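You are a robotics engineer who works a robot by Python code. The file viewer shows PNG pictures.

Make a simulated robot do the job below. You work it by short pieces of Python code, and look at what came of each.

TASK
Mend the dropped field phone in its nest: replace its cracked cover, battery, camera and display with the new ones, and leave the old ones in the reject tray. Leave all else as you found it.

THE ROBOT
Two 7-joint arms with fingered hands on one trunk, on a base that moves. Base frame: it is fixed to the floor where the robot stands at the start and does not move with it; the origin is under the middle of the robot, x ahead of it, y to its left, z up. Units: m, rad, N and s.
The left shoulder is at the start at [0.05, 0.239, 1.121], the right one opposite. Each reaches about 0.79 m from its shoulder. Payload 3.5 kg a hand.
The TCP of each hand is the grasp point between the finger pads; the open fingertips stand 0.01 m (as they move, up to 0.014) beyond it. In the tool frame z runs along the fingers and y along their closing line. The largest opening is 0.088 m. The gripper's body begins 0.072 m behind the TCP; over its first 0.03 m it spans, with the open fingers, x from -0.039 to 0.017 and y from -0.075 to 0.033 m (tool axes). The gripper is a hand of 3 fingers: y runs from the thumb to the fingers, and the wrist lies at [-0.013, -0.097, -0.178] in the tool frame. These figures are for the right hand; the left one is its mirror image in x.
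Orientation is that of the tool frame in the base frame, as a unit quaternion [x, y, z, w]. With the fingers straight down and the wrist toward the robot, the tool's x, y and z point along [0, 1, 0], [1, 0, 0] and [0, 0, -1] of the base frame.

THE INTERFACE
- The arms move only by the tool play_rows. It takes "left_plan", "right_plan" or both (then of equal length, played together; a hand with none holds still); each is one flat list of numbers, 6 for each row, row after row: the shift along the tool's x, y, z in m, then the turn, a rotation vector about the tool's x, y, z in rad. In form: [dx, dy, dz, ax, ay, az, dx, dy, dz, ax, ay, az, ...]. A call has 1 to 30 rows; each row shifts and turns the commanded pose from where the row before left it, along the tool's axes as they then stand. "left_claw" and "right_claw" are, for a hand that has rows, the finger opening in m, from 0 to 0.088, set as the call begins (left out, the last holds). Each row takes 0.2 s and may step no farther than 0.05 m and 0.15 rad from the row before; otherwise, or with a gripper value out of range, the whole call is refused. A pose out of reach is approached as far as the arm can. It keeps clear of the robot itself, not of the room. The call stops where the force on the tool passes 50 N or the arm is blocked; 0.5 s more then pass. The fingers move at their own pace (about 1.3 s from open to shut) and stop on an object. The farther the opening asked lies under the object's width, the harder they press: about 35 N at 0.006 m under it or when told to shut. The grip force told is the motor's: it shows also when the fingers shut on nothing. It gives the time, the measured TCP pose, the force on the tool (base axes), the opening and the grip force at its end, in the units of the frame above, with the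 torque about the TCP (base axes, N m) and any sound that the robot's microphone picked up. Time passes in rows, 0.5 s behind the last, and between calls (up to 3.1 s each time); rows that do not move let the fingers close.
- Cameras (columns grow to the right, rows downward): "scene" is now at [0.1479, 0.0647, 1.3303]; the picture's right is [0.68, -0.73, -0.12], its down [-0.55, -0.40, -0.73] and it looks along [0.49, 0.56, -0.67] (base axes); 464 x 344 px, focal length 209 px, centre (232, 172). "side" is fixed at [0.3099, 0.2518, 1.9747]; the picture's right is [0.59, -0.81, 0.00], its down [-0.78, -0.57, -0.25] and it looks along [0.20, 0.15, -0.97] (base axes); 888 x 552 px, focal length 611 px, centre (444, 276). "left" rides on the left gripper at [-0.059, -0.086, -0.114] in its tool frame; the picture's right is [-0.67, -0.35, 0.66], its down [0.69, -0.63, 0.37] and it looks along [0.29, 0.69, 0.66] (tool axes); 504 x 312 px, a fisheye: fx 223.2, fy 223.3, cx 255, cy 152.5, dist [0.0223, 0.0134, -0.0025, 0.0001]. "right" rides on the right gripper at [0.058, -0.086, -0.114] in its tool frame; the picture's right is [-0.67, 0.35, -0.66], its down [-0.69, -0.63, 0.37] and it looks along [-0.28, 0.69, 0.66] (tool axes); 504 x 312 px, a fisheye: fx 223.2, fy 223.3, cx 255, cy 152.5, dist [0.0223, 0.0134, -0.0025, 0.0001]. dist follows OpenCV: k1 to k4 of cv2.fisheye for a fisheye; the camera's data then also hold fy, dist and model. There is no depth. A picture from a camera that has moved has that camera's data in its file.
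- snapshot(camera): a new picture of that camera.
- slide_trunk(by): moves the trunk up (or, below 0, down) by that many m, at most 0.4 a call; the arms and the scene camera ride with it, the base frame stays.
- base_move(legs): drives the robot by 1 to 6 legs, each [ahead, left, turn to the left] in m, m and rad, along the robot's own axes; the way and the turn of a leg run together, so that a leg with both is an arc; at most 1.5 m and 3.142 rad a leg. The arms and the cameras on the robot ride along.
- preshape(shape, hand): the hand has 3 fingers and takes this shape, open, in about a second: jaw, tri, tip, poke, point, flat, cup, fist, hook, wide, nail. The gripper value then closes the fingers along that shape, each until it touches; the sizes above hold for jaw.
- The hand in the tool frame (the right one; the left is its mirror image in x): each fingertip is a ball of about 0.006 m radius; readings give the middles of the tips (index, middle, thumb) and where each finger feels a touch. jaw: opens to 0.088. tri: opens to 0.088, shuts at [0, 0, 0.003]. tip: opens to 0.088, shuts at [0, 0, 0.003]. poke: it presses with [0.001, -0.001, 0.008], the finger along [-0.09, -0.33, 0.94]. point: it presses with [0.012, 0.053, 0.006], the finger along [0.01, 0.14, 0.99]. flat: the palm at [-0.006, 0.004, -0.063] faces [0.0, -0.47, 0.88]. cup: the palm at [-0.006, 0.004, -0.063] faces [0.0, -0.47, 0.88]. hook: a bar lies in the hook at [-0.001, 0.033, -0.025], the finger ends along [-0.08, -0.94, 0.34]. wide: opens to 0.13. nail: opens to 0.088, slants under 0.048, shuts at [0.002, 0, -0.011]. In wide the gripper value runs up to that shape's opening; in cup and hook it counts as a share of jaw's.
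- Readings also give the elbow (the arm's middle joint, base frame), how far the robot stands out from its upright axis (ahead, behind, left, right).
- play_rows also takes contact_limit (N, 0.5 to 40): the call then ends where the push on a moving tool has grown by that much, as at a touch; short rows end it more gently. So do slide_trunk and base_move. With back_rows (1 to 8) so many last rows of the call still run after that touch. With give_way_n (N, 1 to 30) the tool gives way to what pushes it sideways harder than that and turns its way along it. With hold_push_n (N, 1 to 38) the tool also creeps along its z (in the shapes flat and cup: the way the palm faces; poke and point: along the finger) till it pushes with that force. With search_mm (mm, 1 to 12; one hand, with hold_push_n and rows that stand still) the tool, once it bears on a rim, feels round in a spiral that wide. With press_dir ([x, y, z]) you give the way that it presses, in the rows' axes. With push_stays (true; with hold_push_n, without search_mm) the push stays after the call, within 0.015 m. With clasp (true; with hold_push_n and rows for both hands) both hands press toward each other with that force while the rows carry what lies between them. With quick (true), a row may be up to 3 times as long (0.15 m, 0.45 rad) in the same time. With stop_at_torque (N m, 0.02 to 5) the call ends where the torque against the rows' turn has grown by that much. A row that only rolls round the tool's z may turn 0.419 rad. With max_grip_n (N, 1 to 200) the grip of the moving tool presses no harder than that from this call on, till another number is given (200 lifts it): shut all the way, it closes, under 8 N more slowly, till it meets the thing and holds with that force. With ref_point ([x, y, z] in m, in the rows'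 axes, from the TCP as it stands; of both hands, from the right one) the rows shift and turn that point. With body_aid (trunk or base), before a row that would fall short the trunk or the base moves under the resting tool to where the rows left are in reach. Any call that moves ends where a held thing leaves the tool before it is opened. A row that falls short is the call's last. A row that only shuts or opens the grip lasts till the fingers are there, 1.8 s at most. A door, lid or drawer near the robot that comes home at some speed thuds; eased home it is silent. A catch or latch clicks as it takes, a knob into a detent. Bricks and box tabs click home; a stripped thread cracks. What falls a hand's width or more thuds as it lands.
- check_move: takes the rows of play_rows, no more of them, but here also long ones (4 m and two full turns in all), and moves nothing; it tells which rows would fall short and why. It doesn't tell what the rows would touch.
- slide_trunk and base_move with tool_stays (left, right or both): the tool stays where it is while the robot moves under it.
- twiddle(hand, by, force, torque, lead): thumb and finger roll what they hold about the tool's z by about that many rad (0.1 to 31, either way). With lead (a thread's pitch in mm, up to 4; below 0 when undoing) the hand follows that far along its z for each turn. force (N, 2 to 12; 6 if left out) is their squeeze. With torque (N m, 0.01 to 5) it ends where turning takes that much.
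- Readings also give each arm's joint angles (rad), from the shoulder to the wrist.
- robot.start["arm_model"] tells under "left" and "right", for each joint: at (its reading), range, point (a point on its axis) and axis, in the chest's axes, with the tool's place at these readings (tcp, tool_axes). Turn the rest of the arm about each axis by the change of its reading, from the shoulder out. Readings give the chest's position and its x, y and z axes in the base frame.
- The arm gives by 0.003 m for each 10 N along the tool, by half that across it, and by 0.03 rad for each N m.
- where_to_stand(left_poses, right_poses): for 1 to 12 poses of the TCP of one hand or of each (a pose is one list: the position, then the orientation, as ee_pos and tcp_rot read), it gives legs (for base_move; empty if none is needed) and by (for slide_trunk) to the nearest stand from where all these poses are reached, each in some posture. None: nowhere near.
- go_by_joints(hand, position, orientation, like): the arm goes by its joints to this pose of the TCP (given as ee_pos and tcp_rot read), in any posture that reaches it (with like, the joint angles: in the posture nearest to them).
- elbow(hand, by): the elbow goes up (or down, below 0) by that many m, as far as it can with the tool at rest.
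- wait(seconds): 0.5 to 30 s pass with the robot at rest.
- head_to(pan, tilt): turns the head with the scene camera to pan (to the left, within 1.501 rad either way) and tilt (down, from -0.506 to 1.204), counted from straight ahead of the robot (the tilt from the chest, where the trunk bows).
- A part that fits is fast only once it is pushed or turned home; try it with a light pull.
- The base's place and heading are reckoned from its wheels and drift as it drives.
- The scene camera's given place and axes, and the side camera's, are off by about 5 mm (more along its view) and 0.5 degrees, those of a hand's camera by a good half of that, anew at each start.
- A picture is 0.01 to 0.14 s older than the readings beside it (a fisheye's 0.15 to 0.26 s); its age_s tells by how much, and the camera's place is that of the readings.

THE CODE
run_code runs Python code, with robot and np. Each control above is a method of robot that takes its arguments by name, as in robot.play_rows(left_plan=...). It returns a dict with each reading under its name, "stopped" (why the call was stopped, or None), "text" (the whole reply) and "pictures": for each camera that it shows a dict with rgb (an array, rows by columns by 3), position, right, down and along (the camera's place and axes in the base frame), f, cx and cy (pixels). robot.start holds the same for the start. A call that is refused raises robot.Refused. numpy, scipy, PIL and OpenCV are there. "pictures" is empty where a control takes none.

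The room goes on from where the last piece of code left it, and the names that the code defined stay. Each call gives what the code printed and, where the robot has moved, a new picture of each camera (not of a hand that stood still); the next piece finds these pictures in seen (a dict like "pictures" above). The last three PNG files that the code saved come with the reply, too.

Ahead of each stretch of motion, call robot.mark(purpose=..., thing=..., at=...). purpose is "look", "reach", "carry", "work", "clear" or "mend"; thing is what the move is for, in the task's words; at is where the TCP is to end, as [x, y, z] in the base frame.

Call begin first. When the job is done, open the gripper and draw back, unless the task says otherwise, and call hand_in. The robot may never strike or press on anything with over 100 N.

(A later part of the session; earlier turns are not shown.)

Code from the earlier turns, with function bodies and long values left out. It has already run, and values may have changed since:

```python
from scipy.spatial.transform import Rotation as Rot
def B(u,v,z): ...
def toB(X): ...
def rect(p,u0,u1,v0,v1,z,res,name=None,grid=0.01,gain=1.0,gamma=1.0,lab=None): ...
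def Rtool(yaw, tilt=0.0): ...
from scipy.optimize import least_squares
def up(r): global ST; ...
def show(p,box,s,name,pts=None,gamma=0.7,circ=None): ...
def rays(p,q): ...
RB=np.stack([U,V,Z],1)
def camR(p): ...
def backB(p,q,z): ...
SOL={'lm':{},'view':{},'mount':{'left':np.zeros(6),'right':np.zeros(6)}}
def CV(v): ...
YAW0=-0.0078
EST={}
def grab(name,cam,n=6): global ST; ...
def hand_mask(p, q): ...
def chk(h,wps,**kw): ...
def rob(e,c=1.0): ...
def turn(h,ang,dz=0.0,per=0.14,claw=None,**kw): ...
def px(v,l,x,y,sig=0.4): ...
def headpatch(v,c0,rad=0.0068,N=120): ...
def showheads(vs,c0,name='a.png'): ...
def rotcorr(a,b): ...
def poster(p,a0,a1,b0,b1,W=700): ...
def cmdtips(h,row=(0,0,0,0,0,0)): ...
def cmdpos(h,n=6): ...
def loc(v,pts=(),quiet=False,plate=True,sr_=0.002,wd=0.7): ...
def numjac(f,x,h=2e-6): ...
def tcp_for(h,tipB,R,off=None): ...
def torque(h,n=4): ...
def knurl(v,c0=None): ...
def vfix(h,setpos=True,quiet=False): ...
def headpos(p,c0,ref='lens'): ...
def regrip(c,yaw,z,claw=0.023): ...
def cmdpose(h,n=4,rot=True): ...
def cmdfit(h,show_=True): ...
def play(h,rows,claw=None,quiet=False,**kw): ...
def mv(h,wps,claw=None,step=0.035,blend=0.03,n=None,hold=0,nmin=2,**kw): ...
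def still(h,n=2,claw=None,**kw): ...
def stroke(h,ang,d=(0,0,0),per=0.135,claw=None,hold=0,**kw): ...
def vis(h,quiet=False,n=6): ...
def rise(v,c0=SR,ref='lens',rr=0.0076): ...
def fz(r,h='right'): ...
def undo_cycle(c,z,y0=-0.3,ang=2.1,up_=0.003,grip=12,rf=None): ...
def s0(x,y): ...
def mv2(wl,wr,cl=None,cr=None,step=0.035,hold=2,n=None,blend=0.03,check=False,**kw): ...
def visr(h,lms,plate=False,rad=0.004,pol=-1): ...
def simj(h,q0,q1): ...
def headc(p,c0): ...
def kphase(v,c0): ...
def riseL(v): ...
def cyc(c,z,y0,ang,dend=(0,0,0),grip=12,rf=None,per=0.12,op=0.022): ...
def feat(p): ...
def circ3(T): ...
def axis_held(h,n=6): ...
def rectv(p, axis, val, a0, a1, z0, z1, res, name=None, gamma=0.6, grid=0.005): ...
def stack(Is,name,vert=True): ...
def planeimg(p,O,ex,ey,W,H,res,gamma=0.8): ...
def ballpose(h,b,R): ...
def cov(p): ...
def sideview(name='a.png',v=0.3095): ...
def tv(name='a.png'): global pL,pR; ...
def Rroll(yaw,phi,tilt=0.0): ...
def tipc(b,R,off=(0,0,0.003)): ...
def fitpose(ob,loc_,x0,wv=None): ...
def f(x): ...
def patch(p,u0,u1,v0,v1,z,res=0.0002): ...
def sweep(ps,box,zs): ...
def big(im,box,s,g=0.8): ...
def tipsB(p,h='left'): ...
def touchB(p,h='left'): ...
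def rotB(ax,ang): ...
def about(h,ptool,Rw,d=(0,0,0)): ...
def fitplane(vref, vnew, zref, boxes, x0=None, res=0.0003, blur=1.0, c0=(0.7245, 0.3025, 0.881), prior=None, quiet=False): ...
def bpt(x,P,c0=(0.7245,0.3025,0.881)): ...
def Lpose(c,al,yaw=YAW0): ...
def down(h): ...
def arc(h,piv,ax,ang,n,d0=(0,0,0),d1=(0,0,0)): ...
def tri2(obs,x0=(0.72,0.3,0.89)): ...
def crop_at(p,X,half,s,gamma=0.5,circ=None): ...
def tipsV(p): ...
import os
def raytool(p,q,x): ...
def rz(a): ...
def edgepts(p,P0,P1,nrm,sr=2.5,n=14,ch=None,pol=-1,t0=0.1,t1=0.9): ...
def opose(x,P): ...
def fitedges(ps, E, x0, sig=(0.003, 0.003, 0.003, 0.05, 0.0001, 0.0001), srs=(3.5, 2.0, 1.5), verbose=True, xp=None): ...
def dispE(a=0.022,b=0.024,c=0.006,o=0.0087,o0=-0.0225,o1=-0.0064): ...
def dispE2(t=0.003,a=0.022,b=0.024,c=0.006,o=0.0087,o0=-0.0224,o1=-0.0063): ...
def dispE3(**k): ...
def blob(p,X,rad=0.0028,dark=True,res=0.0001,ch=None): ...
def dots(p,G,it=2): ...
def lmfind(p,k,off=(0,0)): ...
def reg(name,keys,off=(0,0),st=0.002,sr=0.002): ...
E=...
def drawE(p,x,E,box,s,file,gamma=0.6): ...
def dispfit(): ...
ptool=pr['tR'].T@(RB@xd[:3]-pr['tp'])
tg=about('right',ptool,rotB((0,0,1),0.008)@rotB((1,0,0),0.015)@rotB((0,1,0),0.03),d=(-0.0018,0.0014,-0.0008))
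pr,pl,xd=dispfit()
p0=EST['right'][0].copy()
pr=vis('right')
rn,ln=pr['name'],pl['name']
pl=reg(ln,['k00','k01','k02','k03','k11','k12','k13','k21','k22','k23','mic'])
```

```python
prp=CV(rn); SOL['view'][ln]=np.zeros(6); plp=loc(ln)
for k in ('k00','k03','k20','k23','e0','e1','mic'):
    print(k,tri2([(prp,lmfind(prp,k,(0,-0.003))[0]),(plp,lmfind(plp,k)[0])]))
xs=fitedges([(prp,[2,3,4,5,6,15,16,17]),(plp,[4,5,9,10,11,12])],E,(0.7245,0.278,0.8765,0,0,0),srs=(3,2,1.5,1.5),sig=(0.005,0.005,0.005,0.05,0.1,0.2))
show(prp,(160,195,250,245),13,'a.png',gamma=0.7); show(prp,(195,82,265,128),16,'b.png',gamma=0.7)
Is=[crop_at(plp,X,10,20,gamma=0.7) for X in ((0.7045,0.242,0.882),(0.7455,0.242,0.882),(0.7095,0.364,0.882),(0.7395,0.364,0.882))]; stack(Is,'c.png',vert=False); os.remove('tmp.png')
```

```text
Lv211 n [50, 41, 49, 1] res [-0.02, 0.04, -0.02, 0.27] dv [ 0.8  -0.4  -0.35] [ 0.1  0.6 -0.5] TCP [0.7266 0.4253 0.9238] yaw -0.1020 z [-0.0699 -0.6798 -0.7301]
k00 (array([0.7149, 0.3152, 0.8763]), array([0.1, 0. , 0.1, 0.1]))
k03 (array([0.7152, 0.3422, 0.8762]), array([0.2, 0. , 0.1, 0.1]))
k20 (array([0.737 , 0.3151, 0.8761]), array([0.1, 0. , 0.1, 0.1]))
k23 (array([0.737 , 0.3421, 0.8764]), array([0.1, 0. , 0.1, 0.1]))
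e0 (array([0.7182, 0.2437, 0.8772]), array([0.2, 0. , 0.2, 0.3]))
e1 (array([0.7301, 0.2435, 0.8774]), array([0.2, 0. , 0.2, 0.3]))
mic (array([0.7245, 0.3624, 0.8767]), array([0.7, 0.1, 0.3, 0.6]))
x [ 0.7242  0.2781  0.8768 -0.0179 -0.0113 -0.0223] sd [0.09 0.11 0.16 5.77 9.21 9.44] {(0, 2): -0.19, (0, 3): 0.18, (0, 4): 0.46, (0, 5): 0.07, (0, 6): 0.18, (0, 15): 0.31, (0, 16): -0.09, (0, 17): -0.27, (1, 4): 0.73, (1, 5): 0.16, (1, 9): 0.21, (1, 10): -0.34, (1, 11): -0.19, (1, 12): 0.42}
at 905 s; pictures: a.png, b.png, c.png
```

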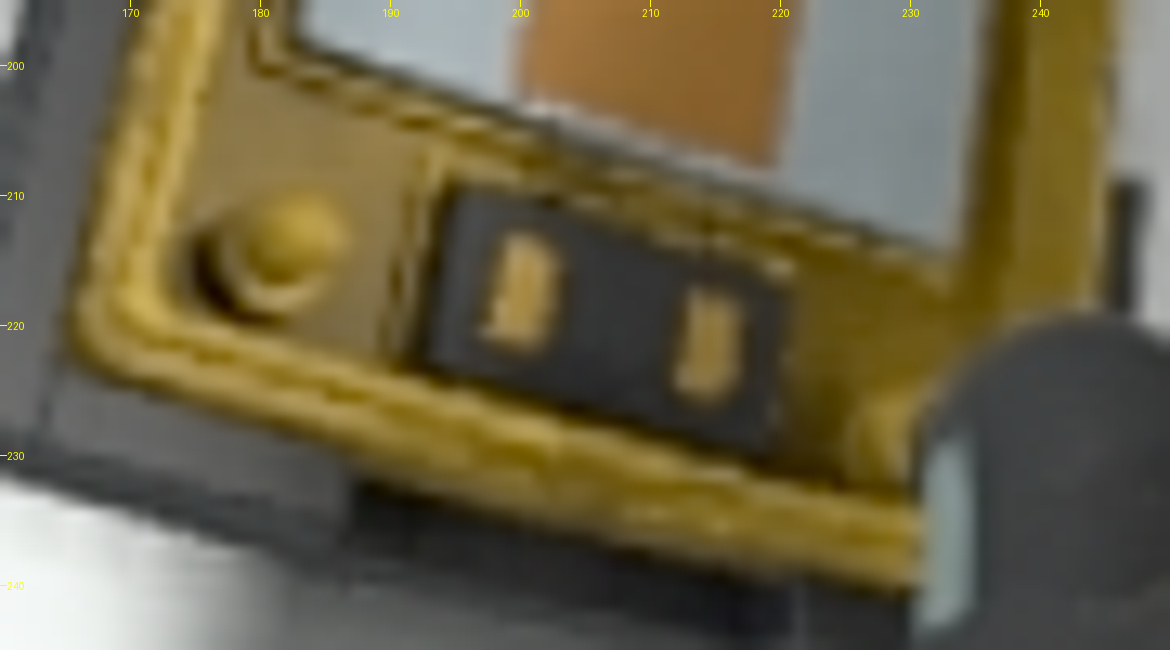

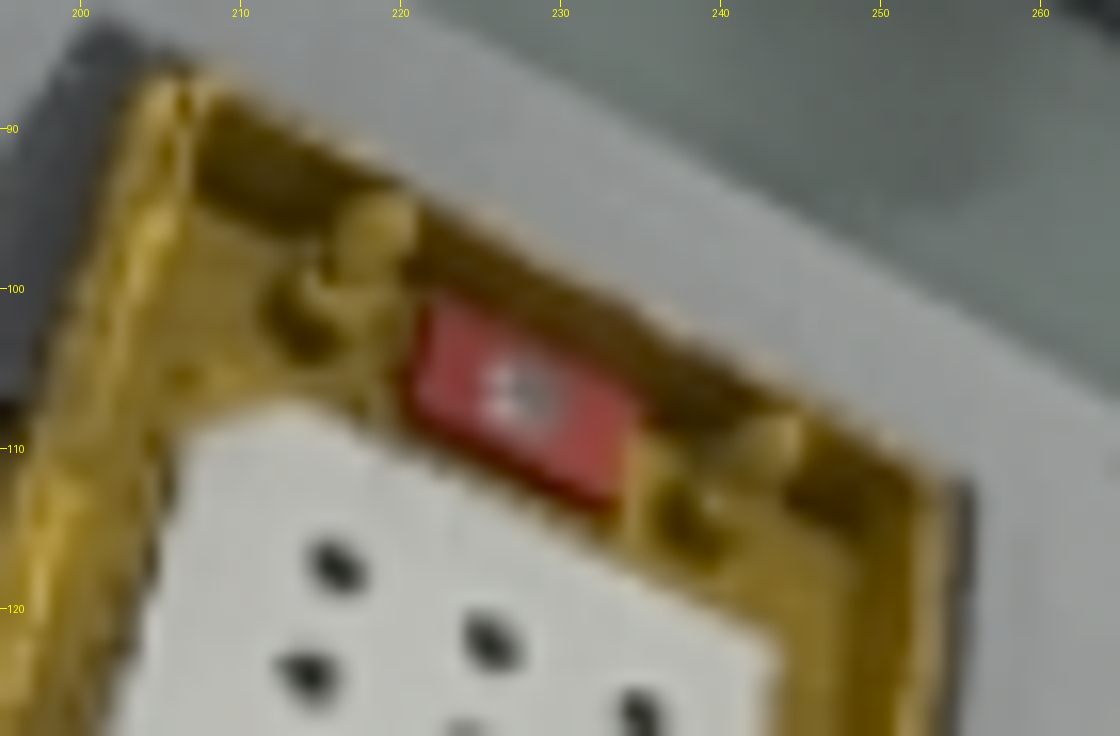

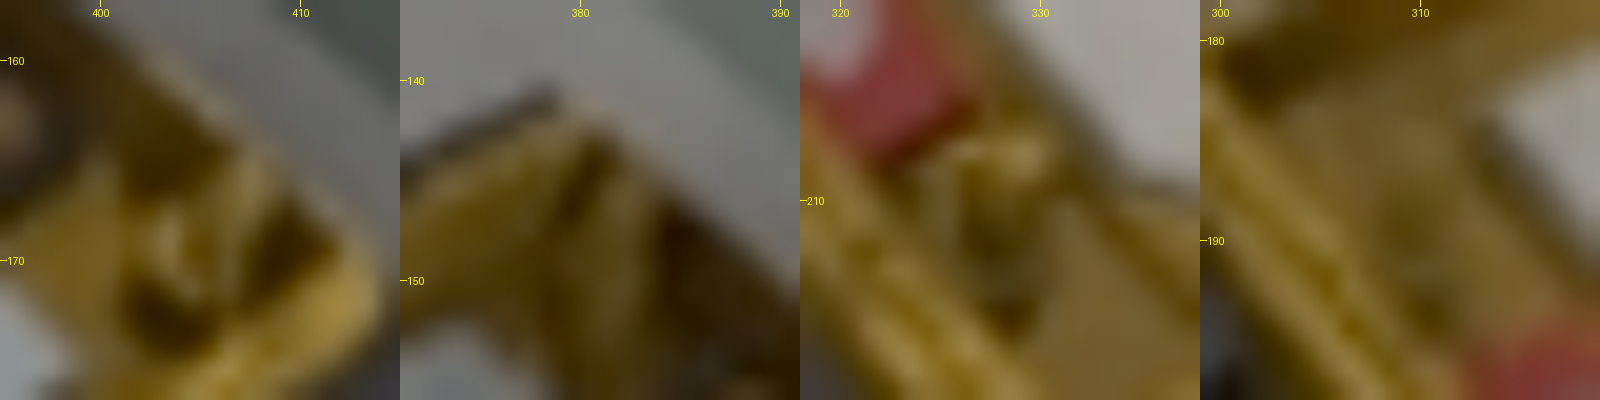

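```python
print('NR',tri2([(prp,(182.7,213.3)),(plp,(407.3,165.8))])); print('NL',tri2([(prp,(218.3,96.6)),(plp,(328.8,207.7))]))
print('FL',np.round(backB(prp,np.array((243.2,110.5)),0.883),4),'boss NR',np.round(backB(prp,np.array((181.0,214.8)),0.8775),4))
green=(-0.5,1,-0.5)
def boardE(a=0.0265,b=0.065):
    return [((-a,b,0),(a,b,0),(0,1,0),green,-1,.05,.95),            #0 left end
            ((-a,b,-0.0014),(-a,0.015,-0.0014),(-1,0,0),green,-1,.05,.9),  #1 near edge, left part
            ((a,b,0),(a,0.02,0),(1,0,0),green,-1,.05,.9),           #2 far edge, left part
            ((-a,-0.04,-0.0014),(-a,-b,-0.0014),(-1,0,0),green,-1,.2,.9),  #3 near edge, right part
            ((-a,-b,0),(-0.005,-b,0),(0,-1,0),green,-1,.1,.9),      #4 right end, near part
            ((a,0.0,0),(a,-0.045,0),(1,0,0),green,-1,.7,.99),       #5 far edge right part
            ((-a,0.015,-0.0014),(-a,-0.02,-0.0014),(-1,0,0),green,-1,.05,.9)] #6 near edge middle
BE=boardE()
pk=CV('Rk3'); xb=fitedges([(pk,[0,1,2,6])],BE,(0.8825,0.038,0.869,-0.008,0,0),srs=(6,4,2,1.5),sig=(0.005,0.005,0.001,0.05,1e-4,1e-4))
drawE(pk,xb,BE,(110,110,290,290),6,'a.png')
pk1=CV('Rk1'); xb1=fitedges([(pk1,[0,1,2,3,4])],BE,(0.8825,0.038,0.8825,-0.008,0,0),srs=(6,4,2,1.5),sig=(0.005,0.005,0.003,0.05,0.05,0.05))
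drawE(pk1,xb1,BE,(140,90,330,290),5.5,'b.png')
grab('Sx','side',4); ps=CV('Sx'); rect(ps,0.84,0.925,-0.06,0.12,0.869,0.00016,'c.png',gamma=0.7)
```

```text
NR (array([0.7025, 0.2408, 0.8845]), array([0.6, 0.1, 0.7, 0.8]))
NL (array([0.7105, 0.3628, 0.8835]), array([0.9, 0.2, 0.4, 0.7]))
FL [0.74   0.3621 0.883 ] boss NR [0.703  0.2414 0.8775]
x [ 0.8824  0.0388  0.8712 -0.008   0.     -0.    ] sd [0.17 0.07 0.34 2.48 0.1  0.1 ] {(0, 0): 0.0, (0, 1): 0.01, (0, 2): -0.11, (0, 6): -0.14}
x [ 0.8817  0.0392  0.8866 -0.0096 -0.0584 -0.0183] sd [0.27 0.06 0.3  3.11 6.78 8.46] {(0, 0): 0.01, (0, 1): 0.04, (0, 2): 0.02, (0, 3): 0.03, (0, 4): 0.03}
at 905 s; pictures: a.png, b.png, c.png
```

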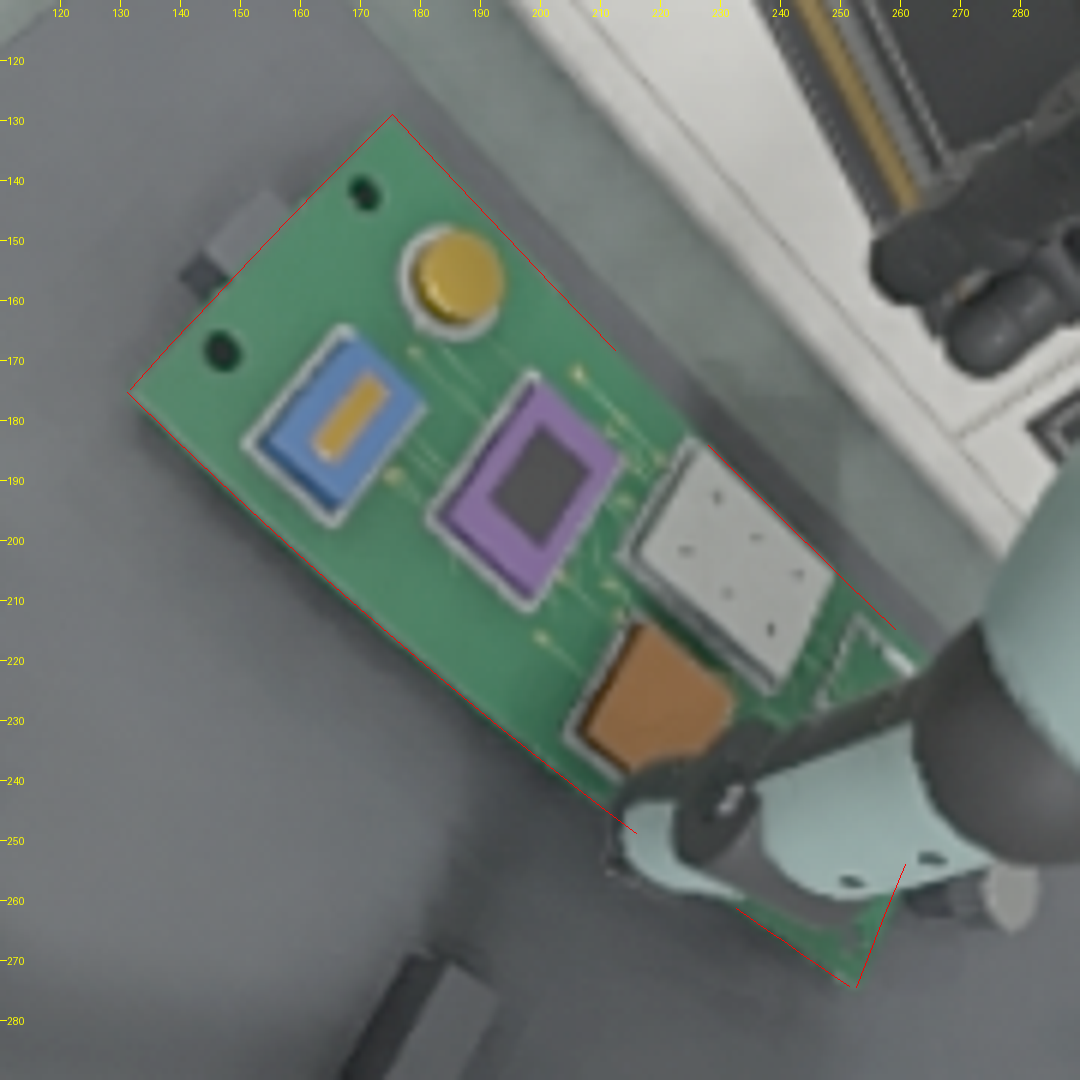

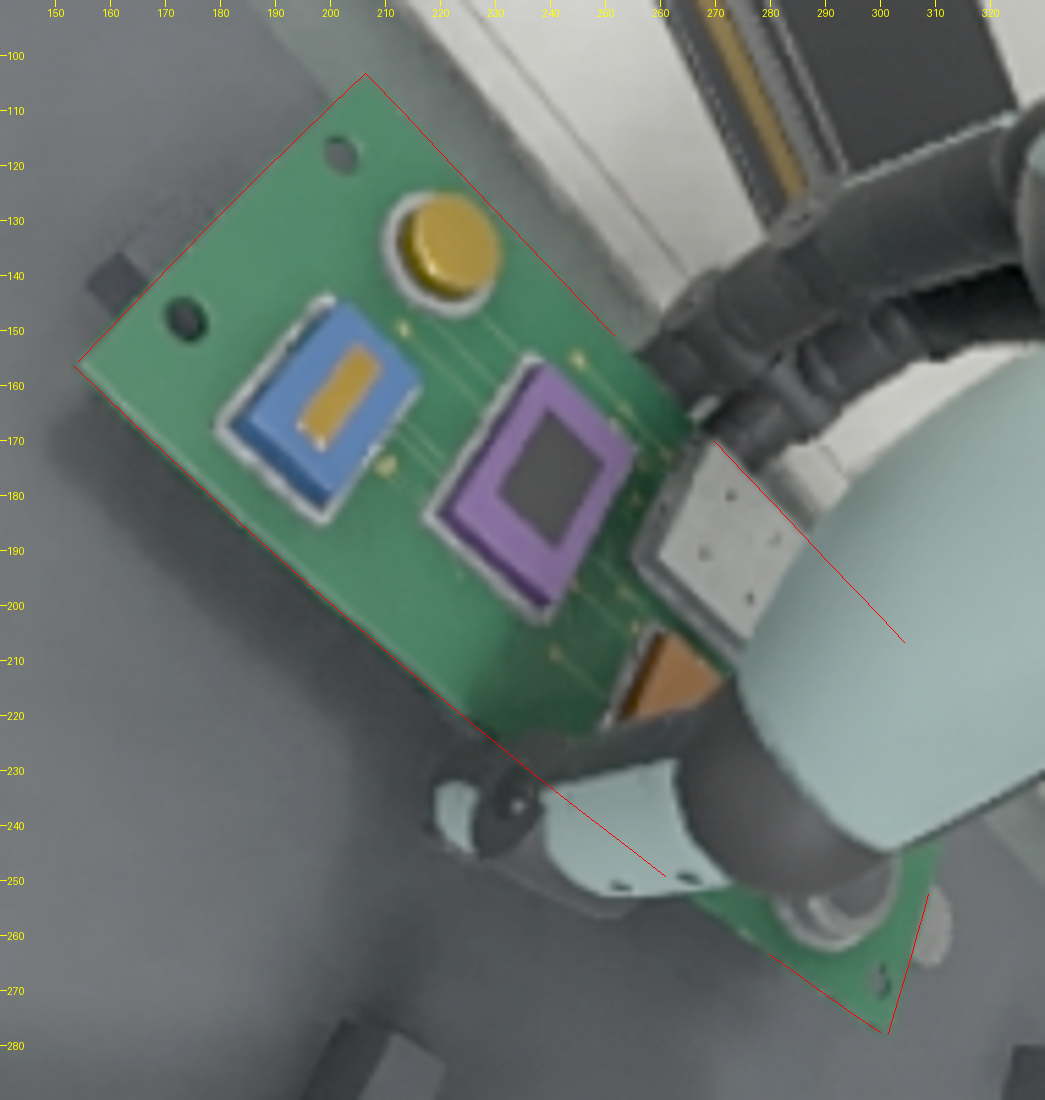

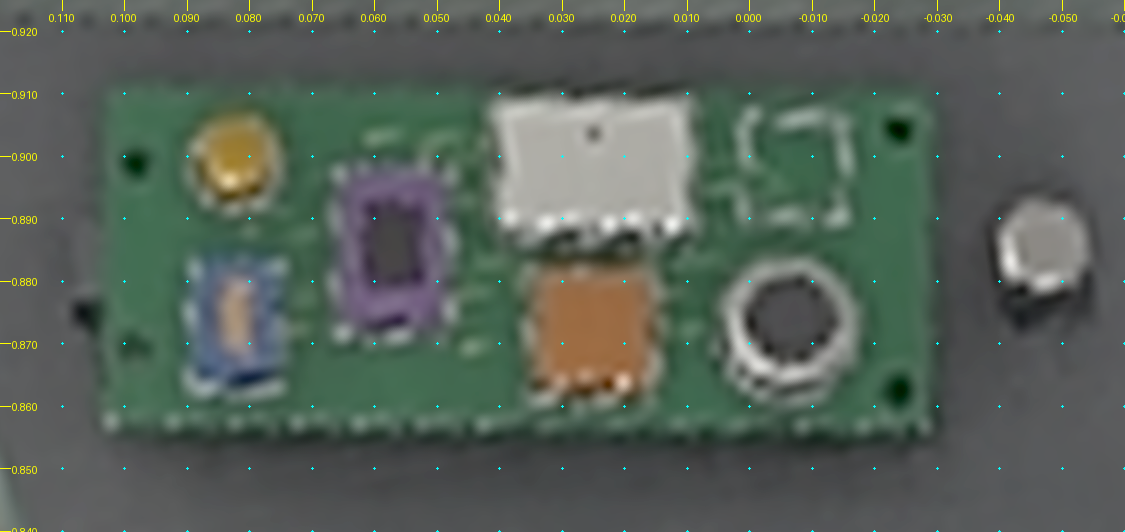

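```python
BE=boardE(0.027,0.0663)
def intool(p,x):
    Ro=Rot.from_rotvec([x[4],x[5],0]).as_matrix()@Rot.from_rotvec([0,0,x[3]]).as_matrix()
    c=p['tR'].T@(RB@x[:3]-p['tp']); A=p['tR'].T@RB@Ro
    return np.round(c*1e3,1),np.round(A[:,1],3),np.round(A[:,0],3)
p190=CV('Rv190'); l191=CV('Lv191'); p192=CV('Rv192'); l193=CV('Lv193')
sg=(0.005,0.005,0.005,0.05,0.1,0.1)
x190=fitedges([(p190,[0,1,2,3,4]),(l191,[0,1,2])],BE,(0.7247,0.3025,0.8935,-0.008,0.23,0),srs=(4,3,2,1.5),sig=sg); print(intool(p190,x190))
x190r=fitedges([(p190,[0,1,2,3,4])],BE,x190,srs=(2,1.5),sig=sg); print(intool(p190,x190r))
x192=fitedges([(p192,[0,1,2,3,4]),(l193,[0,1,2])],BE,(0.7257,0.3015,0.902,-0.008,0.26,0),srs=(4,3,2,1.5),sig=sg); print(intool(p192,x192))
x192r=fitedges([(p192,[0,1,2,3,4])],BE,x192,srs=(2,1.5),sig=sg); print(intool(p192,x192r))
for n,z in (('Rk1',0.883),('Rk2',0.867),('Rk3',0.868)):
    p=CV(n); x=fitedges([(p,[0,1,2,3,4] if n!='Rk3' else [0,1,2,6,4])],BE,(0.8825,0.038,z,-0.008,0,0),srs=(4,3,2,1.5),sig=sg); print(n,intool(p,x),toB(p['tp']))
def holes(p,x,which):
    out={}
    for k,(P,) in which.items():
        out[k]=P
    return out
Ro=lambda x:Rot.from_rotvec([x[4],x[5],0]).as_matrix()@Rot.from_rotvec([0,0,x[3]]).as_matrix()
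def onboard(p,x,q):
    d=toB0(rays(p,np.array(q,float))@camR(p).T) if False else rays(p,np.array(q,float))@camR(p).T@RB; c=p['position']@RB
    R=Ro(x); dl=R.T@d; cl=R.T@(c-x[:3]); return np.round((cl-dl*cl[2]/dl[2])*1e3,1)
print([onboard(p192,x192,q) for q in ((174.4,147.8),(202.7,117.8),(297.8,269.0))])
print('threaded NR hole',opose(x190,(-0.021,-0.0612,0)),'peg seen',onboard(p190,x190,(301.7,268.3)))
```

```text
x [ 0.7237  0.3006  0.8944 -0.0167  0.2261  0.0161] sd [0.14 0.06 0.12 2.21 1.62 2.49] {(0, 0): 0.0, (0, 1): -0.11, (0, 2): 0.09, (0, 3): 1.24, (0, 4): 0.03, (1, 0): -0.04, (1, 1): 0.27, (1, 2): -0.12}
(array([-4.9, -1. , -1.6]), array([ 1.   ,  0.008, -0.026]), array([-0.008,  1.   ,  0.019]))
x [ 0.7238  0.3007  0.8943 -0.0181  0.2221  0.0088] sd [0.34 0.1  0.34 4.61 7.76 8.82] {(0, 0): -0.03, (0, 1): -0.06, (0, 2): -0.05, (0, 3): 1.21, (0, 4): -0.02}
(array([-4.8, -0.9, -1.4]), array([ 1.   ,  0.009, -0.022]), array([-0.009,  1.   ,  0.012]))
x [ 0.7257  0.2999  0.9027 -0.0079  0.2551  0.0006] sd [0.1  0.05 0.12 1.59 1.62 2.48] {(0, 0): 0.01, (0, 1): -0.13, (0, 2): -0.0, (0, 3): 0.11, (0, 4): 0.1, (1, 0): -0.06, (1, 1): 0.24, (1, 2): 0.06}
(array([-4.9, -0.1, -0.9]), array([ 0.999, -0.001, -0.055]), array([0.002, 1.   , 0.002]))
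x [ 0.7257  0.2999  0.9026 -0.0084  0.254  -0.0042] sd [0.28 0.07 0.32 4.   6.3  8.13] {(0, 0): 0.05, (0, 1): 0.02, (0, 2): -0.03, (0, 3): 0.16, (0, 4): 0.03}
(array([-4.9, -0. , -0.9]), array([ 0.999, -0.002, -0.054]), array([ 0.002,  1.   , -0.002]))
x [ 0.8861  0.0374  0.8801 -0.0065 -0.0522 -0.0785] sd [ 0.3   0.07  0.36  3.45  8.16 10.27] {(0, 0): 0.01, (0, 1): 0.01, (0, 2): 0.04, (0, 3): 0.02, (0, 4): 0.02}
Rk1 (array([-4.6,  3.1,  3. ]), array([ 1.   , -0.005, -0.032]), array([ 0.002,  0.997, -0.08 ])) [0.8832 0.0423 0.8826]
x [ 0.8836  0.0375  0.8688 -0.0089 -0.0074 -0.0186] sd [0.26 0.07 0.3  2.99 5.9  7.45] {(0, 0): -0.01, (0, 1): -0.01, (0, 2): 0.01, (0, 3): 0.02, (0, 4): -0.06}
Rk2 (array([-5. ,  0.3, -1.9]), array([ 0.997, -0.003, -0.076]), array([ 0.002,  1.   , -0.02 ])) [0.8833 0.0424 0.8665]
x [ 0.8837  0.0374  0.869  -0.0078 -0.001   0.0057] sd [ 0.33  0.09  0.5   3.82 10.23 12.48] {(0, 0): 0.01, (0, 1): 0.07, (0, 2): -0.04, (0, 6): -0.02, (0, 4): 0.02}
Rk3 (array([-0.7,  0.1, 46.4]), array([ 0.997, -0.005, -0.084]), array([0.005, 1.   , 0.006])) [0.8836 0.042  0.9153]
[array([-15.7,  61.6,  -0. ]), array([15. , 61.6,  0. ]), array([-21.4, -61.1,   0. ])]
threaded NR hole [0.7016 0.2413 0.8811] peg seen [-19.  -62.3   0. ]
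at 905 s; pictures: none, as the robot has not moved
```

```python
R0_=Rtool(YAW0)
robot.mark(purpose='reach',thing='main board',at=list(map(float,B(0.883,0.040,0.8687))))
r=up(robot.preshape(shape='jaw',hand='right')); cmdfit('right',False)
wps=[((0.84,0.10,0.925),Rtool(0.3)),((0.8829,0.040,0.90),R0_),((0.8829,0.040,0.8700),R0_)]
chk('right',wps,step=0.03)
mv('right',wps,claw=0.066,step=0.03,blend=0.025,hold=3,max_grip_n=4)
grab('Rk4','right',8); SOL['view']['Rk4']=np.zeros(6); p=CV('Rk4')
x=fitedges([(p,[0,1,2,3,4])],BE,(0.8837,0.0374,0.869,-0.008,0,0),srs=(4,3,2,1.5),sig=(0.005,0.005,0.005,0.05,0.005,0.005)); print(intool(p,x),toB(p['tp']),np.round(tipsB(p,'right'),4))
drawE(p,x,BE,(140,90,330,290),5.5,'a.png')
```

```text
every row is in reach
right fingertips at the last pose, as now bent (base frame): [[0.832, 0.423, 0.868], [0.836, 0.409, 0.867], [0.744, 0.379, 0.868]]
t=909.9 r B=[0.8828 0.0395 0.8699] w=0.0667 gf=0.1 F=[ 0.1 -0.5  0.8] T=[-0.01  0.03 -0.02] meanF=[0.2 0.  0.1]
x [ 0.8832  0.0373  0.8688 -0.0068 -0.0035  0.0058] sd [0.15 0.06 0.18 2.1  3.32 3.7 ] {(0, 0): -0.01, (0, 1): -0.01, (0, 2): 0.11, (0, 3): 0.01, (0, 4): -0.05}
(array([-2.8,  0.1,  0.8]), array([1.   , 0.005, 0.006]), array([-0.005,  1.   ,  0.003])) [0.8831 0.0401 0.8696] [[0.9216 0.0453 0.8649]
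 [0.9221 0.031  0.8656]
 [0.8433 0.0402 0.8668]]
at 910 s; pictures: scene, right, side, a.png
```

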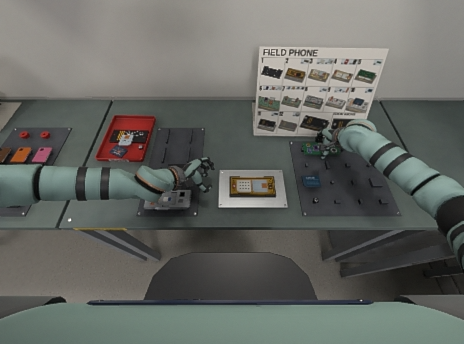

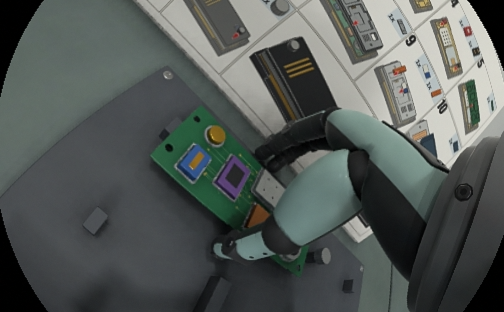

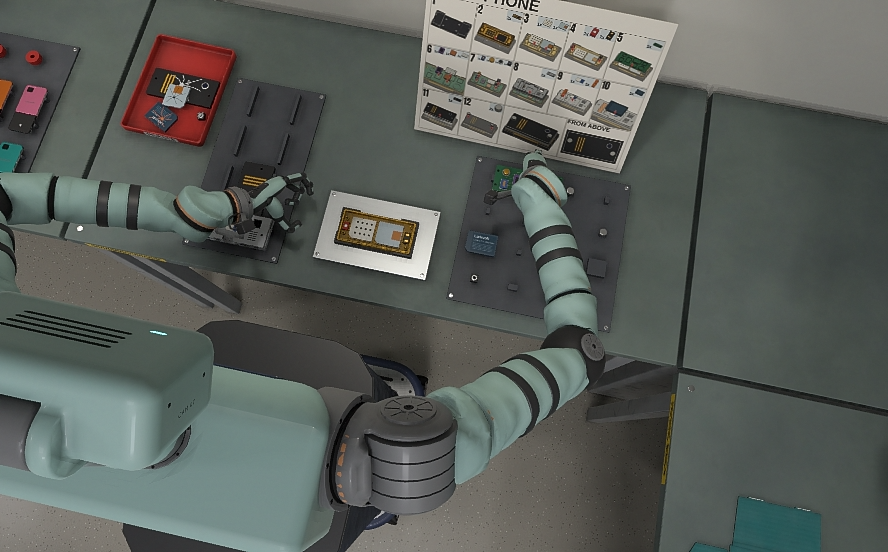

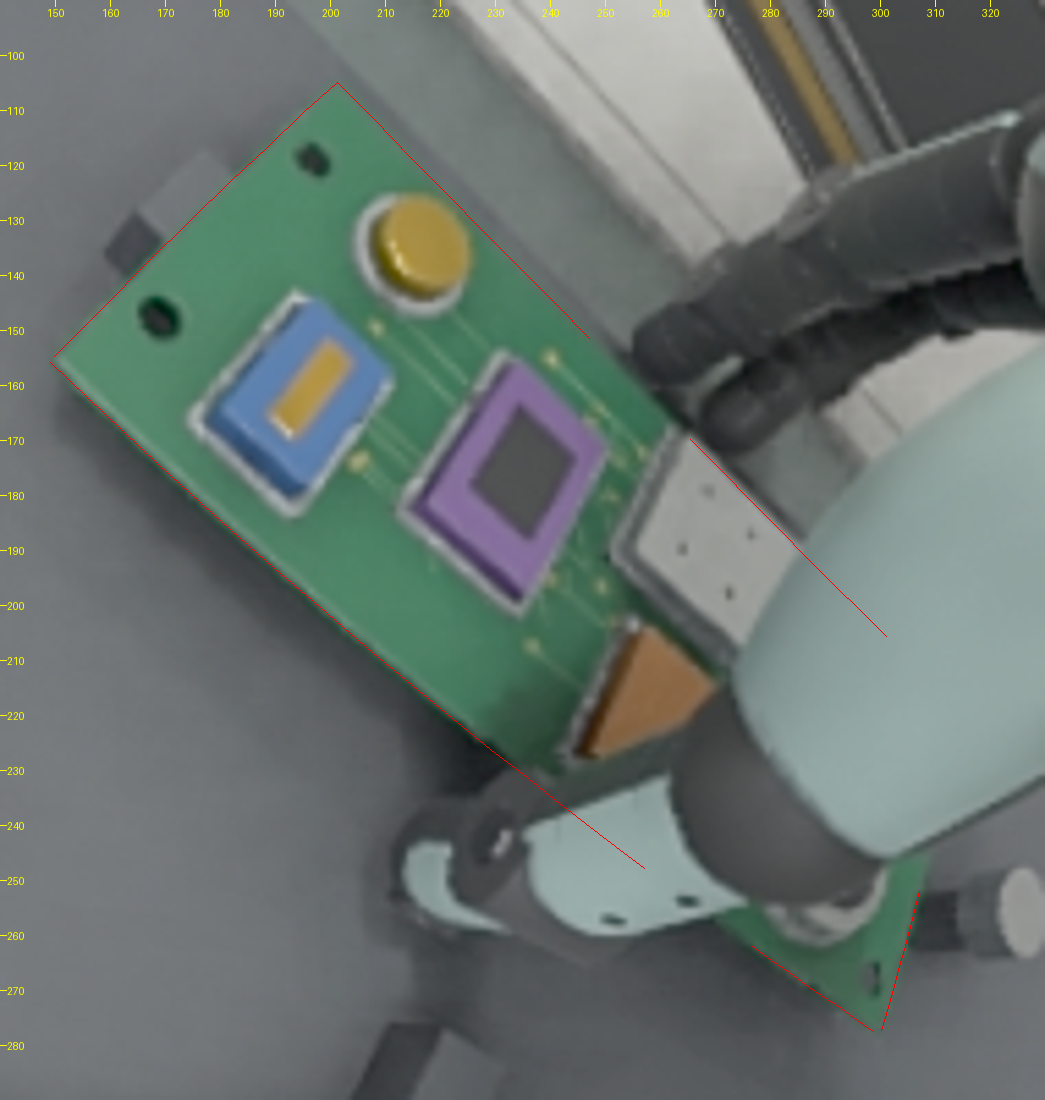

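```python
cmdfit('right',False)
r=mv('right',(EST['right'][0]+np.array([0,0,-0.0016]),None),n=1,hold=6,claw=0.047,max_grip_n=4)
cmdfit('right',False)
if all(t is not None for t in r['right_touch']):
    robot.mark(purpose='carry',thing='main board',at=list(map(float,B(0.7245,0.304,0.893))))
    RB17=Rroll(YAW0,0.17)
    wps=[(EST['right'][0]+np.array([0,0,0.03]),R0_),((0.80,0.18,0.93),Rroll(YAW0,0.08)),((0.7243,0.298,0.922),RB17),((0.7243,0.304,0.9025),RB17)]
    chk('right',wps,step=0.022)
    r=mv('right',wps,step=0.022,blend=0.03,hold=3)
    pr=vis('right'); pl=vis('left')
    xb=fitedges([(pr,[0,1,2,3,4]),(pl,[0,1,2])],BE,np.r_[toB(pr['tp']+pr['tR']@np.array([-0.003,0,-0.001])),-0.008,0.18,0],srs=(4,3,2,1.5),sig=sg); print(intool(pr,xb))
    drawE(pr,xb,BE,(130,80,340,300),5.2,'a.png'); drawE(pl,xb,BE,(285,120,435,230),8,'b.png')
```

```text
t=911.4 r B=[0.8827 0.04   0.8683] w=0.0482 gf=4.3 F=[ 0.5  0.1 -1. ] T=[-0.01  0.05 -0.02] meanF=[-0.1 -0.1  0. ]
    right_touch: [[0.0054, 0.0263, -0.0025], [-0.0094, 0.0275, -0.0013], [-0.0007, -0.0265, 0.0003]] tips [[0.0053, 0.0288, 0.0035], [-0.009, 0.0295, 0.0021], [-0.0002, -0.0313, 0.0029]]
every row is in reach
right fingertips at the last pose, as now bent (base frame): [[0.56, 0.591, 0.9], [0.567, 0.579, 0.898], [0.506, 0.562, 0.9]]
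t=916.1 r B=[0.723  0.3045 0.9027] w=0.0465 gf=1.3 F=[-0.1  0.7 -0.7] T=[-0.    0.02  0.02] meanF=[ 0.1 -0.  -0.6]
    right_touch: [[0.0045, 0.0272, -0.0079], -, [-0.0001, -0.0245, 0.0008]] tips [[0.0046, 0.0259, 0.0041], [-0.0092, 0.0284, 0.0028], [0.0005, -0.0301, 0.0034]]
Rv212 n [31, 13, 20, 50] res [-0.01, -0.04, 0.02, -0.0] dv [ 0.71  0.54 -0.43] [ 0.9  0.5 -0.4] TCP [0.7243 0.3057 0.9029] yaw -0.0037 z [-0.0053  0.1681 -0.9857]
   err vs cmd [-0.   1.7  0.4]
Lv213 n [50, 32, 39, 1] res [-0.01, 0.03, -0.03, 0.05] dv [ 0.75 -0.25 -0.23] [0.  0.7 0.5] TCP [0.7265 0.4258 0.9239] yaw -0.1010 z [-0.0693 -0.6802 -0.7297]
   err vs cmd [ 2.   0.8 -1.1]
x [ 0.7257  0.3018  0.9065  0.0212  0.2592 -0.1477] sd [0.09 0.05 0.11 1.53 1.68 3.25] {(0, 0): 0.05, (0, 1): 0.01, (0, 2): -0.01, (0, 3): -0.0, (0, 4): 0.02, (1, 0): 0.01, (1, 1): -0.01, (1, 2): 0.13}
(array([-3.2,  1.4, -4.2]), array([ 0.995, -0.045, -0.086]), array([ 0.031,  0.988, -0.154]))
at 916 s; pictures: scene, right, side, a.png, b.png
```

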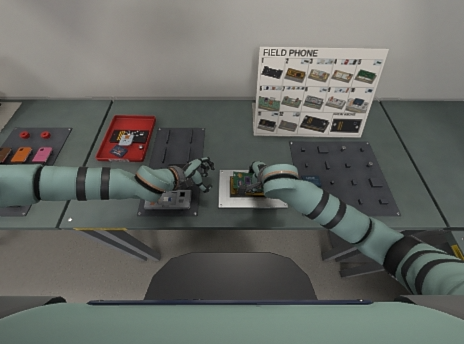

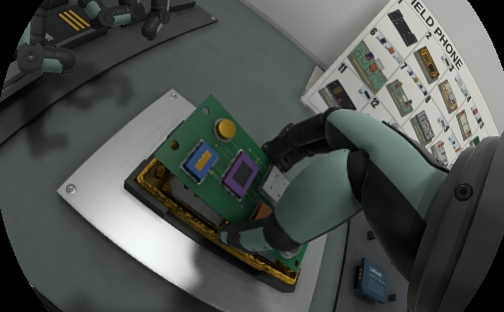

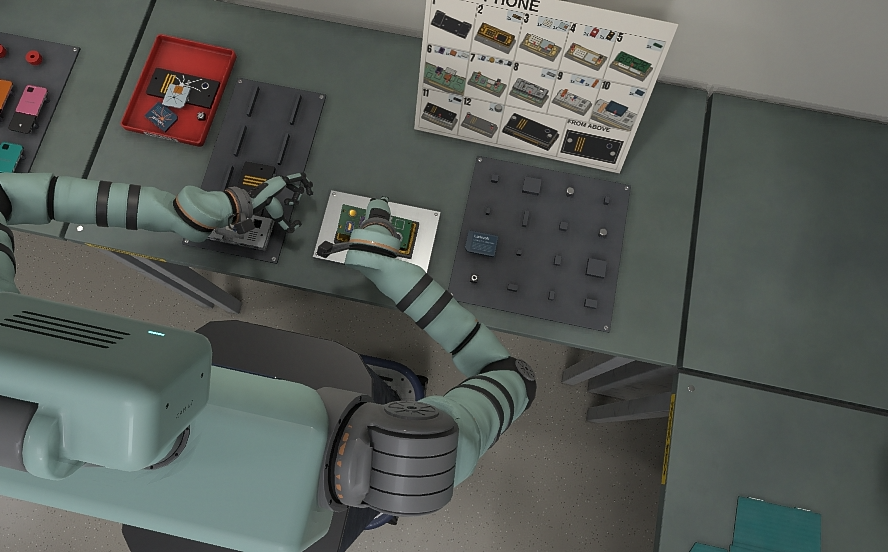

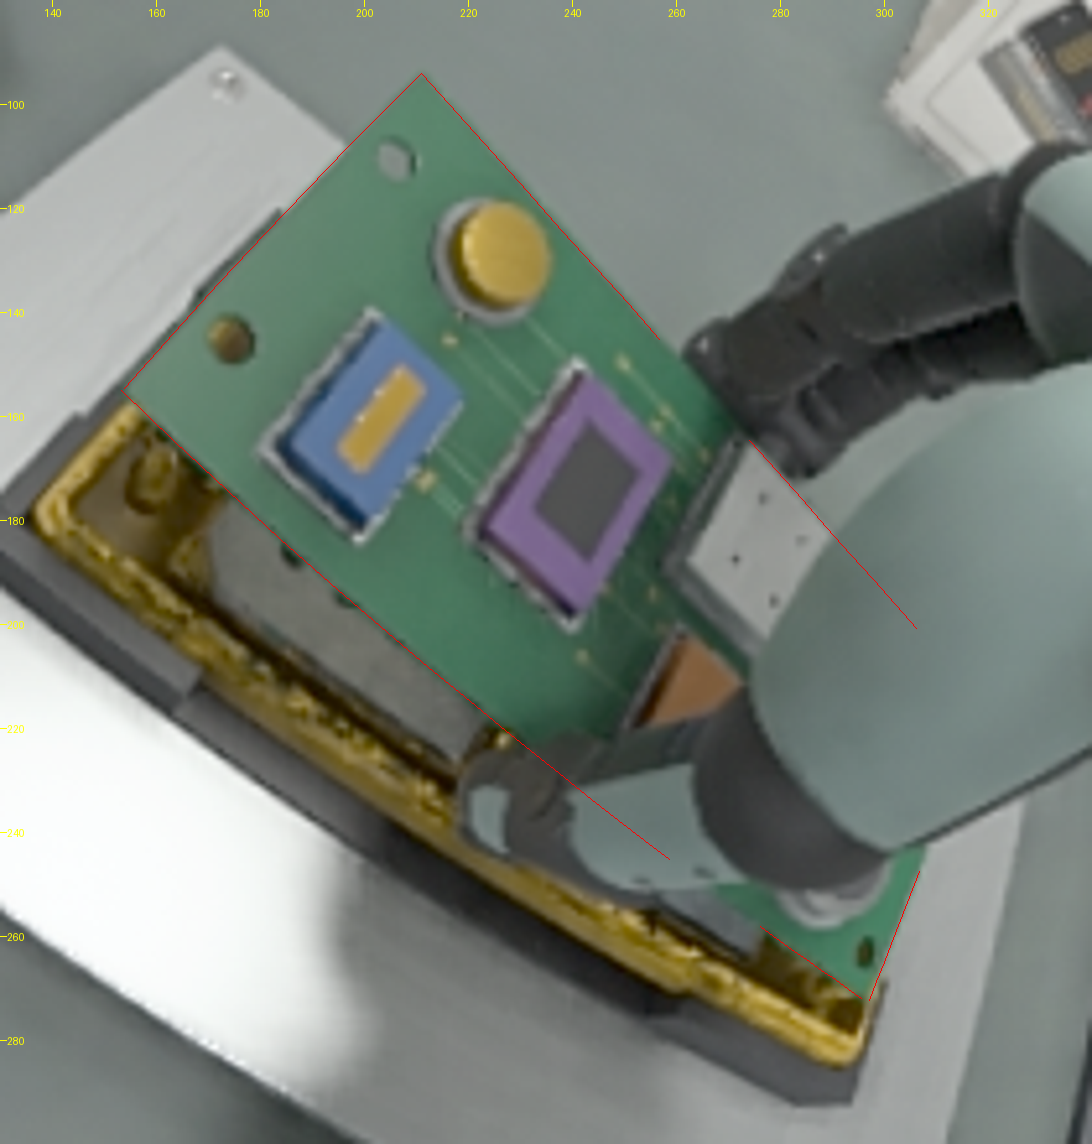

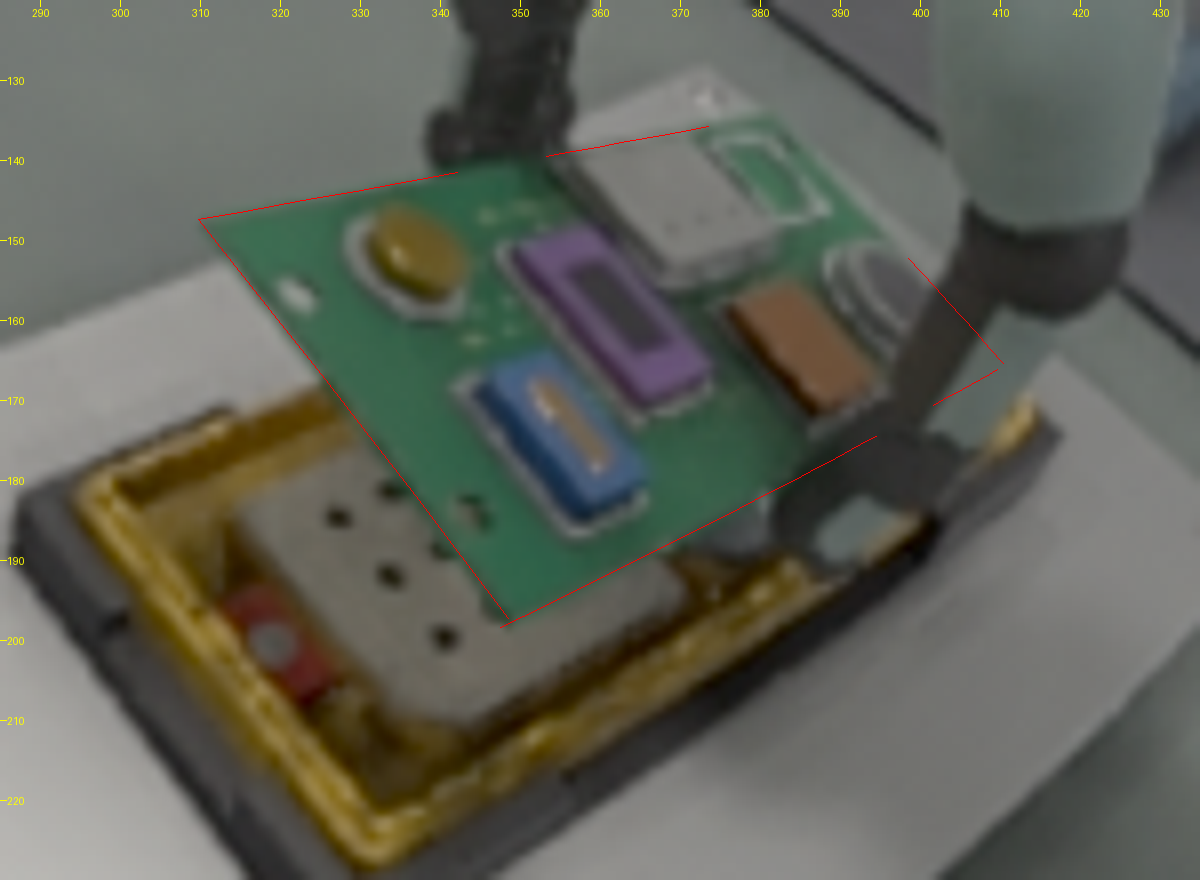

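```python
PEG={'NR':np.array([0.7028,0.2411]),'FR':np.array([0.7454,0.2407]),'NL':np.array([0.7097,0.3630]),'FL':np.array([0.7403,0.3626])}
HOLE={'NR':(-0.0213,-0.0611,-0.0007),'FR':(0.0213,-0.0611,-0.0007),'NL':(-0.0155,0.0616,-0.0007),'FL':(0.0151,0.0616,-0.0007)}
print({k:np.round(opose(xb,h),4) for k,h in HOLE.items()})
tips=np.array(tipsB(pr,'right')); print(np.round(tips,4))
def plan_board(xb,tilt,cross,zNR,pts,yaw=-0.008):
    xt=np.array([0,0,0,yaw,tilt,cross]); Rt_=Rot.from_rotvec([0,0,yaw]).as_matrix()@Rot.from_rotvec([tilt,0,0]).as_matrix()@Rot.from_rotvec([0,cross,0]).as_matrix()
    # hole line along the peg line
    for _ in range(3):
        d=Rt_@(np.array(HOLE['FR'])-HOLE['NR']); e=np.arctan2(*(PEG['FR']-PEG['NR'])[::-1])-np.arctan2(d[1],d[0]); Rt_=Rot.from_rotvec([0,0,e]).as_matrix()@Rt_
    mid=(np.array(HOLE['FR'])+HOLE['NR'])/2; c=np.r_[(PEG['FR']+PEG['NR'])/2,0]-Rt_@mid; c[2]=zNR-(Rt_@HOLE['NR'])[2]
    Rw=Rt_@Ro(xb).T
    return Rw,c,[(Rw@(p-xb[:3])+c) for p in pts],{k:Rt_@h+c for k,h in HOLE.items()}
def lipclear(b):
    return min(np.hypot(max(u0-b[0],b[0]-u1,0),b[2]-0.8825) for u0,u1 in ((0.694,0.6975),(0.7515,0.755)))
for tilt in (0.22,0.26,0.30):
    for cross in (0,-0.05,-0.09):
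        Rw,c,T,H=plan_board(xb,tilt,cross,0.8805,tips)
        print(tilt,cross,'clear',[round(lipclear(b)*1e3,1) for b in T],'FRz %.4f'%H['FR'][2],'centre',np.round(c,4))
```

```text
{'NR': array([0.7071, 0.2429, 0.8872]), 'FR': array([0.7493, 0.243 , 0.8936]), 'NL': array([0.708 , 0.3616, 0.919 ]), 'FL': array([0.7382, 0.3616, 0.9237])}
[[0.7502 0.3108 0.8995]
 [0.7526 0.297  0.8985]
 [0.6942 0.3069 0.8999]]
0.22 0 clear [np.float64(3.7), np.float64(1.5), np.float64(10.1)] FRz 0.8805 centre [0.7247 0.3004 0.8945]
0.22 -0.05 clear [np.float64(5.0), np.float64(3.0), np.float64(9.7)] FRz 0.8826 centre [0.724  0.3004 0.8956]
0.22 -0.09 clear [np.float64(6.4), np.float64(4.7), np.float64(9.4)] FRz 0.8842 centre [0.7234 0.3004 0.8964]
0.26 0 clear [np.float64(5.2), np.float64(2.8), np.float64(12.7)] FRz 0.8805 centre [0.7247 0.2998 0.8969]
0.26 -0.05 clear [np.float64(7.1), np.float64(4.9), np.float64(12.2)] FRz 0.8826 centre [0.7239 0.2998 0.8979]
0.26 -0.09 clear [np.float64(8.8), np.float64(6.7), np.float64(11.9)] FRz 0.8842 centre [0.7232 0.2998 0.8987]
0.3 0 clear [np.float64(7.4), np.float64(4.8), np.float64(15.2)] FRz 0.8805 centre [0.7246 0.2991 0.8992]
0.3 -0.05 clear [np.float64(9.5), np.float64(7.0), np.float64(14.8)] FRz 0.8825 centre [0.7238 0.2991 0.9002]
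0.3 -0.09 clear [np.float64(11.3), np.float64(8.8), np.float64(14.5)] FRz 0.8842 centre [0.723  0.2991 0.9011]
at 916 s; pictures: none, as the robot has not moved
```

```python
def board_move(xb,pr,tilt,cross,zNR,gain=1.0):
    Rw,c,T,H=plan_board(xb,tilt,cross,zNR,[toB(pr['tp'])])
    d=T[0]-toB(pr['tp']); print('move',np.round(d*1e3,1),np.round(Rot.from_matrix(Rw).as_rotvec(),3))
    return (EST['right'][0]+d*gain,RB@Rw@RB.T@EST['right'][1])
def board_see(xprev,pprev):
    pr=vis('right',quiet=True); pl=vis('left',quiet=True)
    Rw=RB.T@pr['tR']@pprev['tR'].T@RB; c=toB(pr['tp'])+Rw@(xprev[:3]-toB(pprev['tp'])); R=Rw@Ro(xprev)
    s=least_squares(lambda a:(Ro(np.r_[0,0,0,a])-R).ravel(),xprev[3:]); x0=np.r_[c,s.x]
    xb=fitedges([(pr,[0,1,2,3,4]),(pl,[0,1,2])],BE,x0,srs=(3,2,1.5),sig=sg); print(intool(pr,xb))
    print({k:(np.round((opose(xb,h)[:2]-PEG[k])*1e3,1).tolist(),round(float(opose(xb,h)[2]),4)) for k,h in HOLE.items()},'lip',[round(float(lipclear(b))*1e3,1) for b in tipsB(pr,'right')])
    return pr,pl,xb
cmdfit('right',False)
tg=board_move(xb,pr,0.275,-0.07,0.8885)
robot.mark(purpose='carry',thing='main board',at=list(map(float,B(*tg[0]))))
mv('right',tg,n=5,hold=3)
pr,pl,xb=board_see(xb,pr)
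drawE(pr,xb,BE,(130,80,340,300),5.2,'a.png'); drawE(pl,xb,BE,(285,120,435,230),8,'b.png')
```

```text
move [-2.4 -2.3  0.9] [ 0.018  0.084 -0.009]
t=918.2 r B=[0.7223 0.3011 0.903 ] w=0.0439 gf=1.9 F=[ 0.3 -0.7 -1. ] T=[0.   0.05 0.01] meanF=[-0.1 -0.3 -0.4]
    right_touch: [[0.0057, 0.0282, -0.0085], -, [-0.0003, -0.0255, 0.0]] tips [[0.005, 0.0268, 0.0036], [-0.0092, 0.0284, 0.0028], [0.0005, -0.0301, 0.0034]]
x [ 0.7239  0.298   0.9069 -0.0096  0.3334 -0.0913] sd [0.1  0.07 0.13 1.65 1.91 2.91] {(0, 0): -0.11, (0, 1): 0.06, (0, 2): -0.0, (0, 3): -0.03, (0, 4): 0.05, (1, 0): 0.07, (1, 1): -0.04, (1, 2): 0.19}
(array([-3.2,  1.1, -4.5]), array([ 0.988, -0.05 , -0.146]), array([ 0.025,  0.985, -0.169]))
{'NR': ([0.3, -0.1], 0.8844), 'FR': ([0.1, -0.8], 0.888), 'NL': ([-1.5, -6.2], 0.9251), 'FL': ([-1.7, -6.6], 0.9277)} lip [16.0, 13.9, 20.1]
at 918 s; pictures: scene, right, side, a.png, b.png
```

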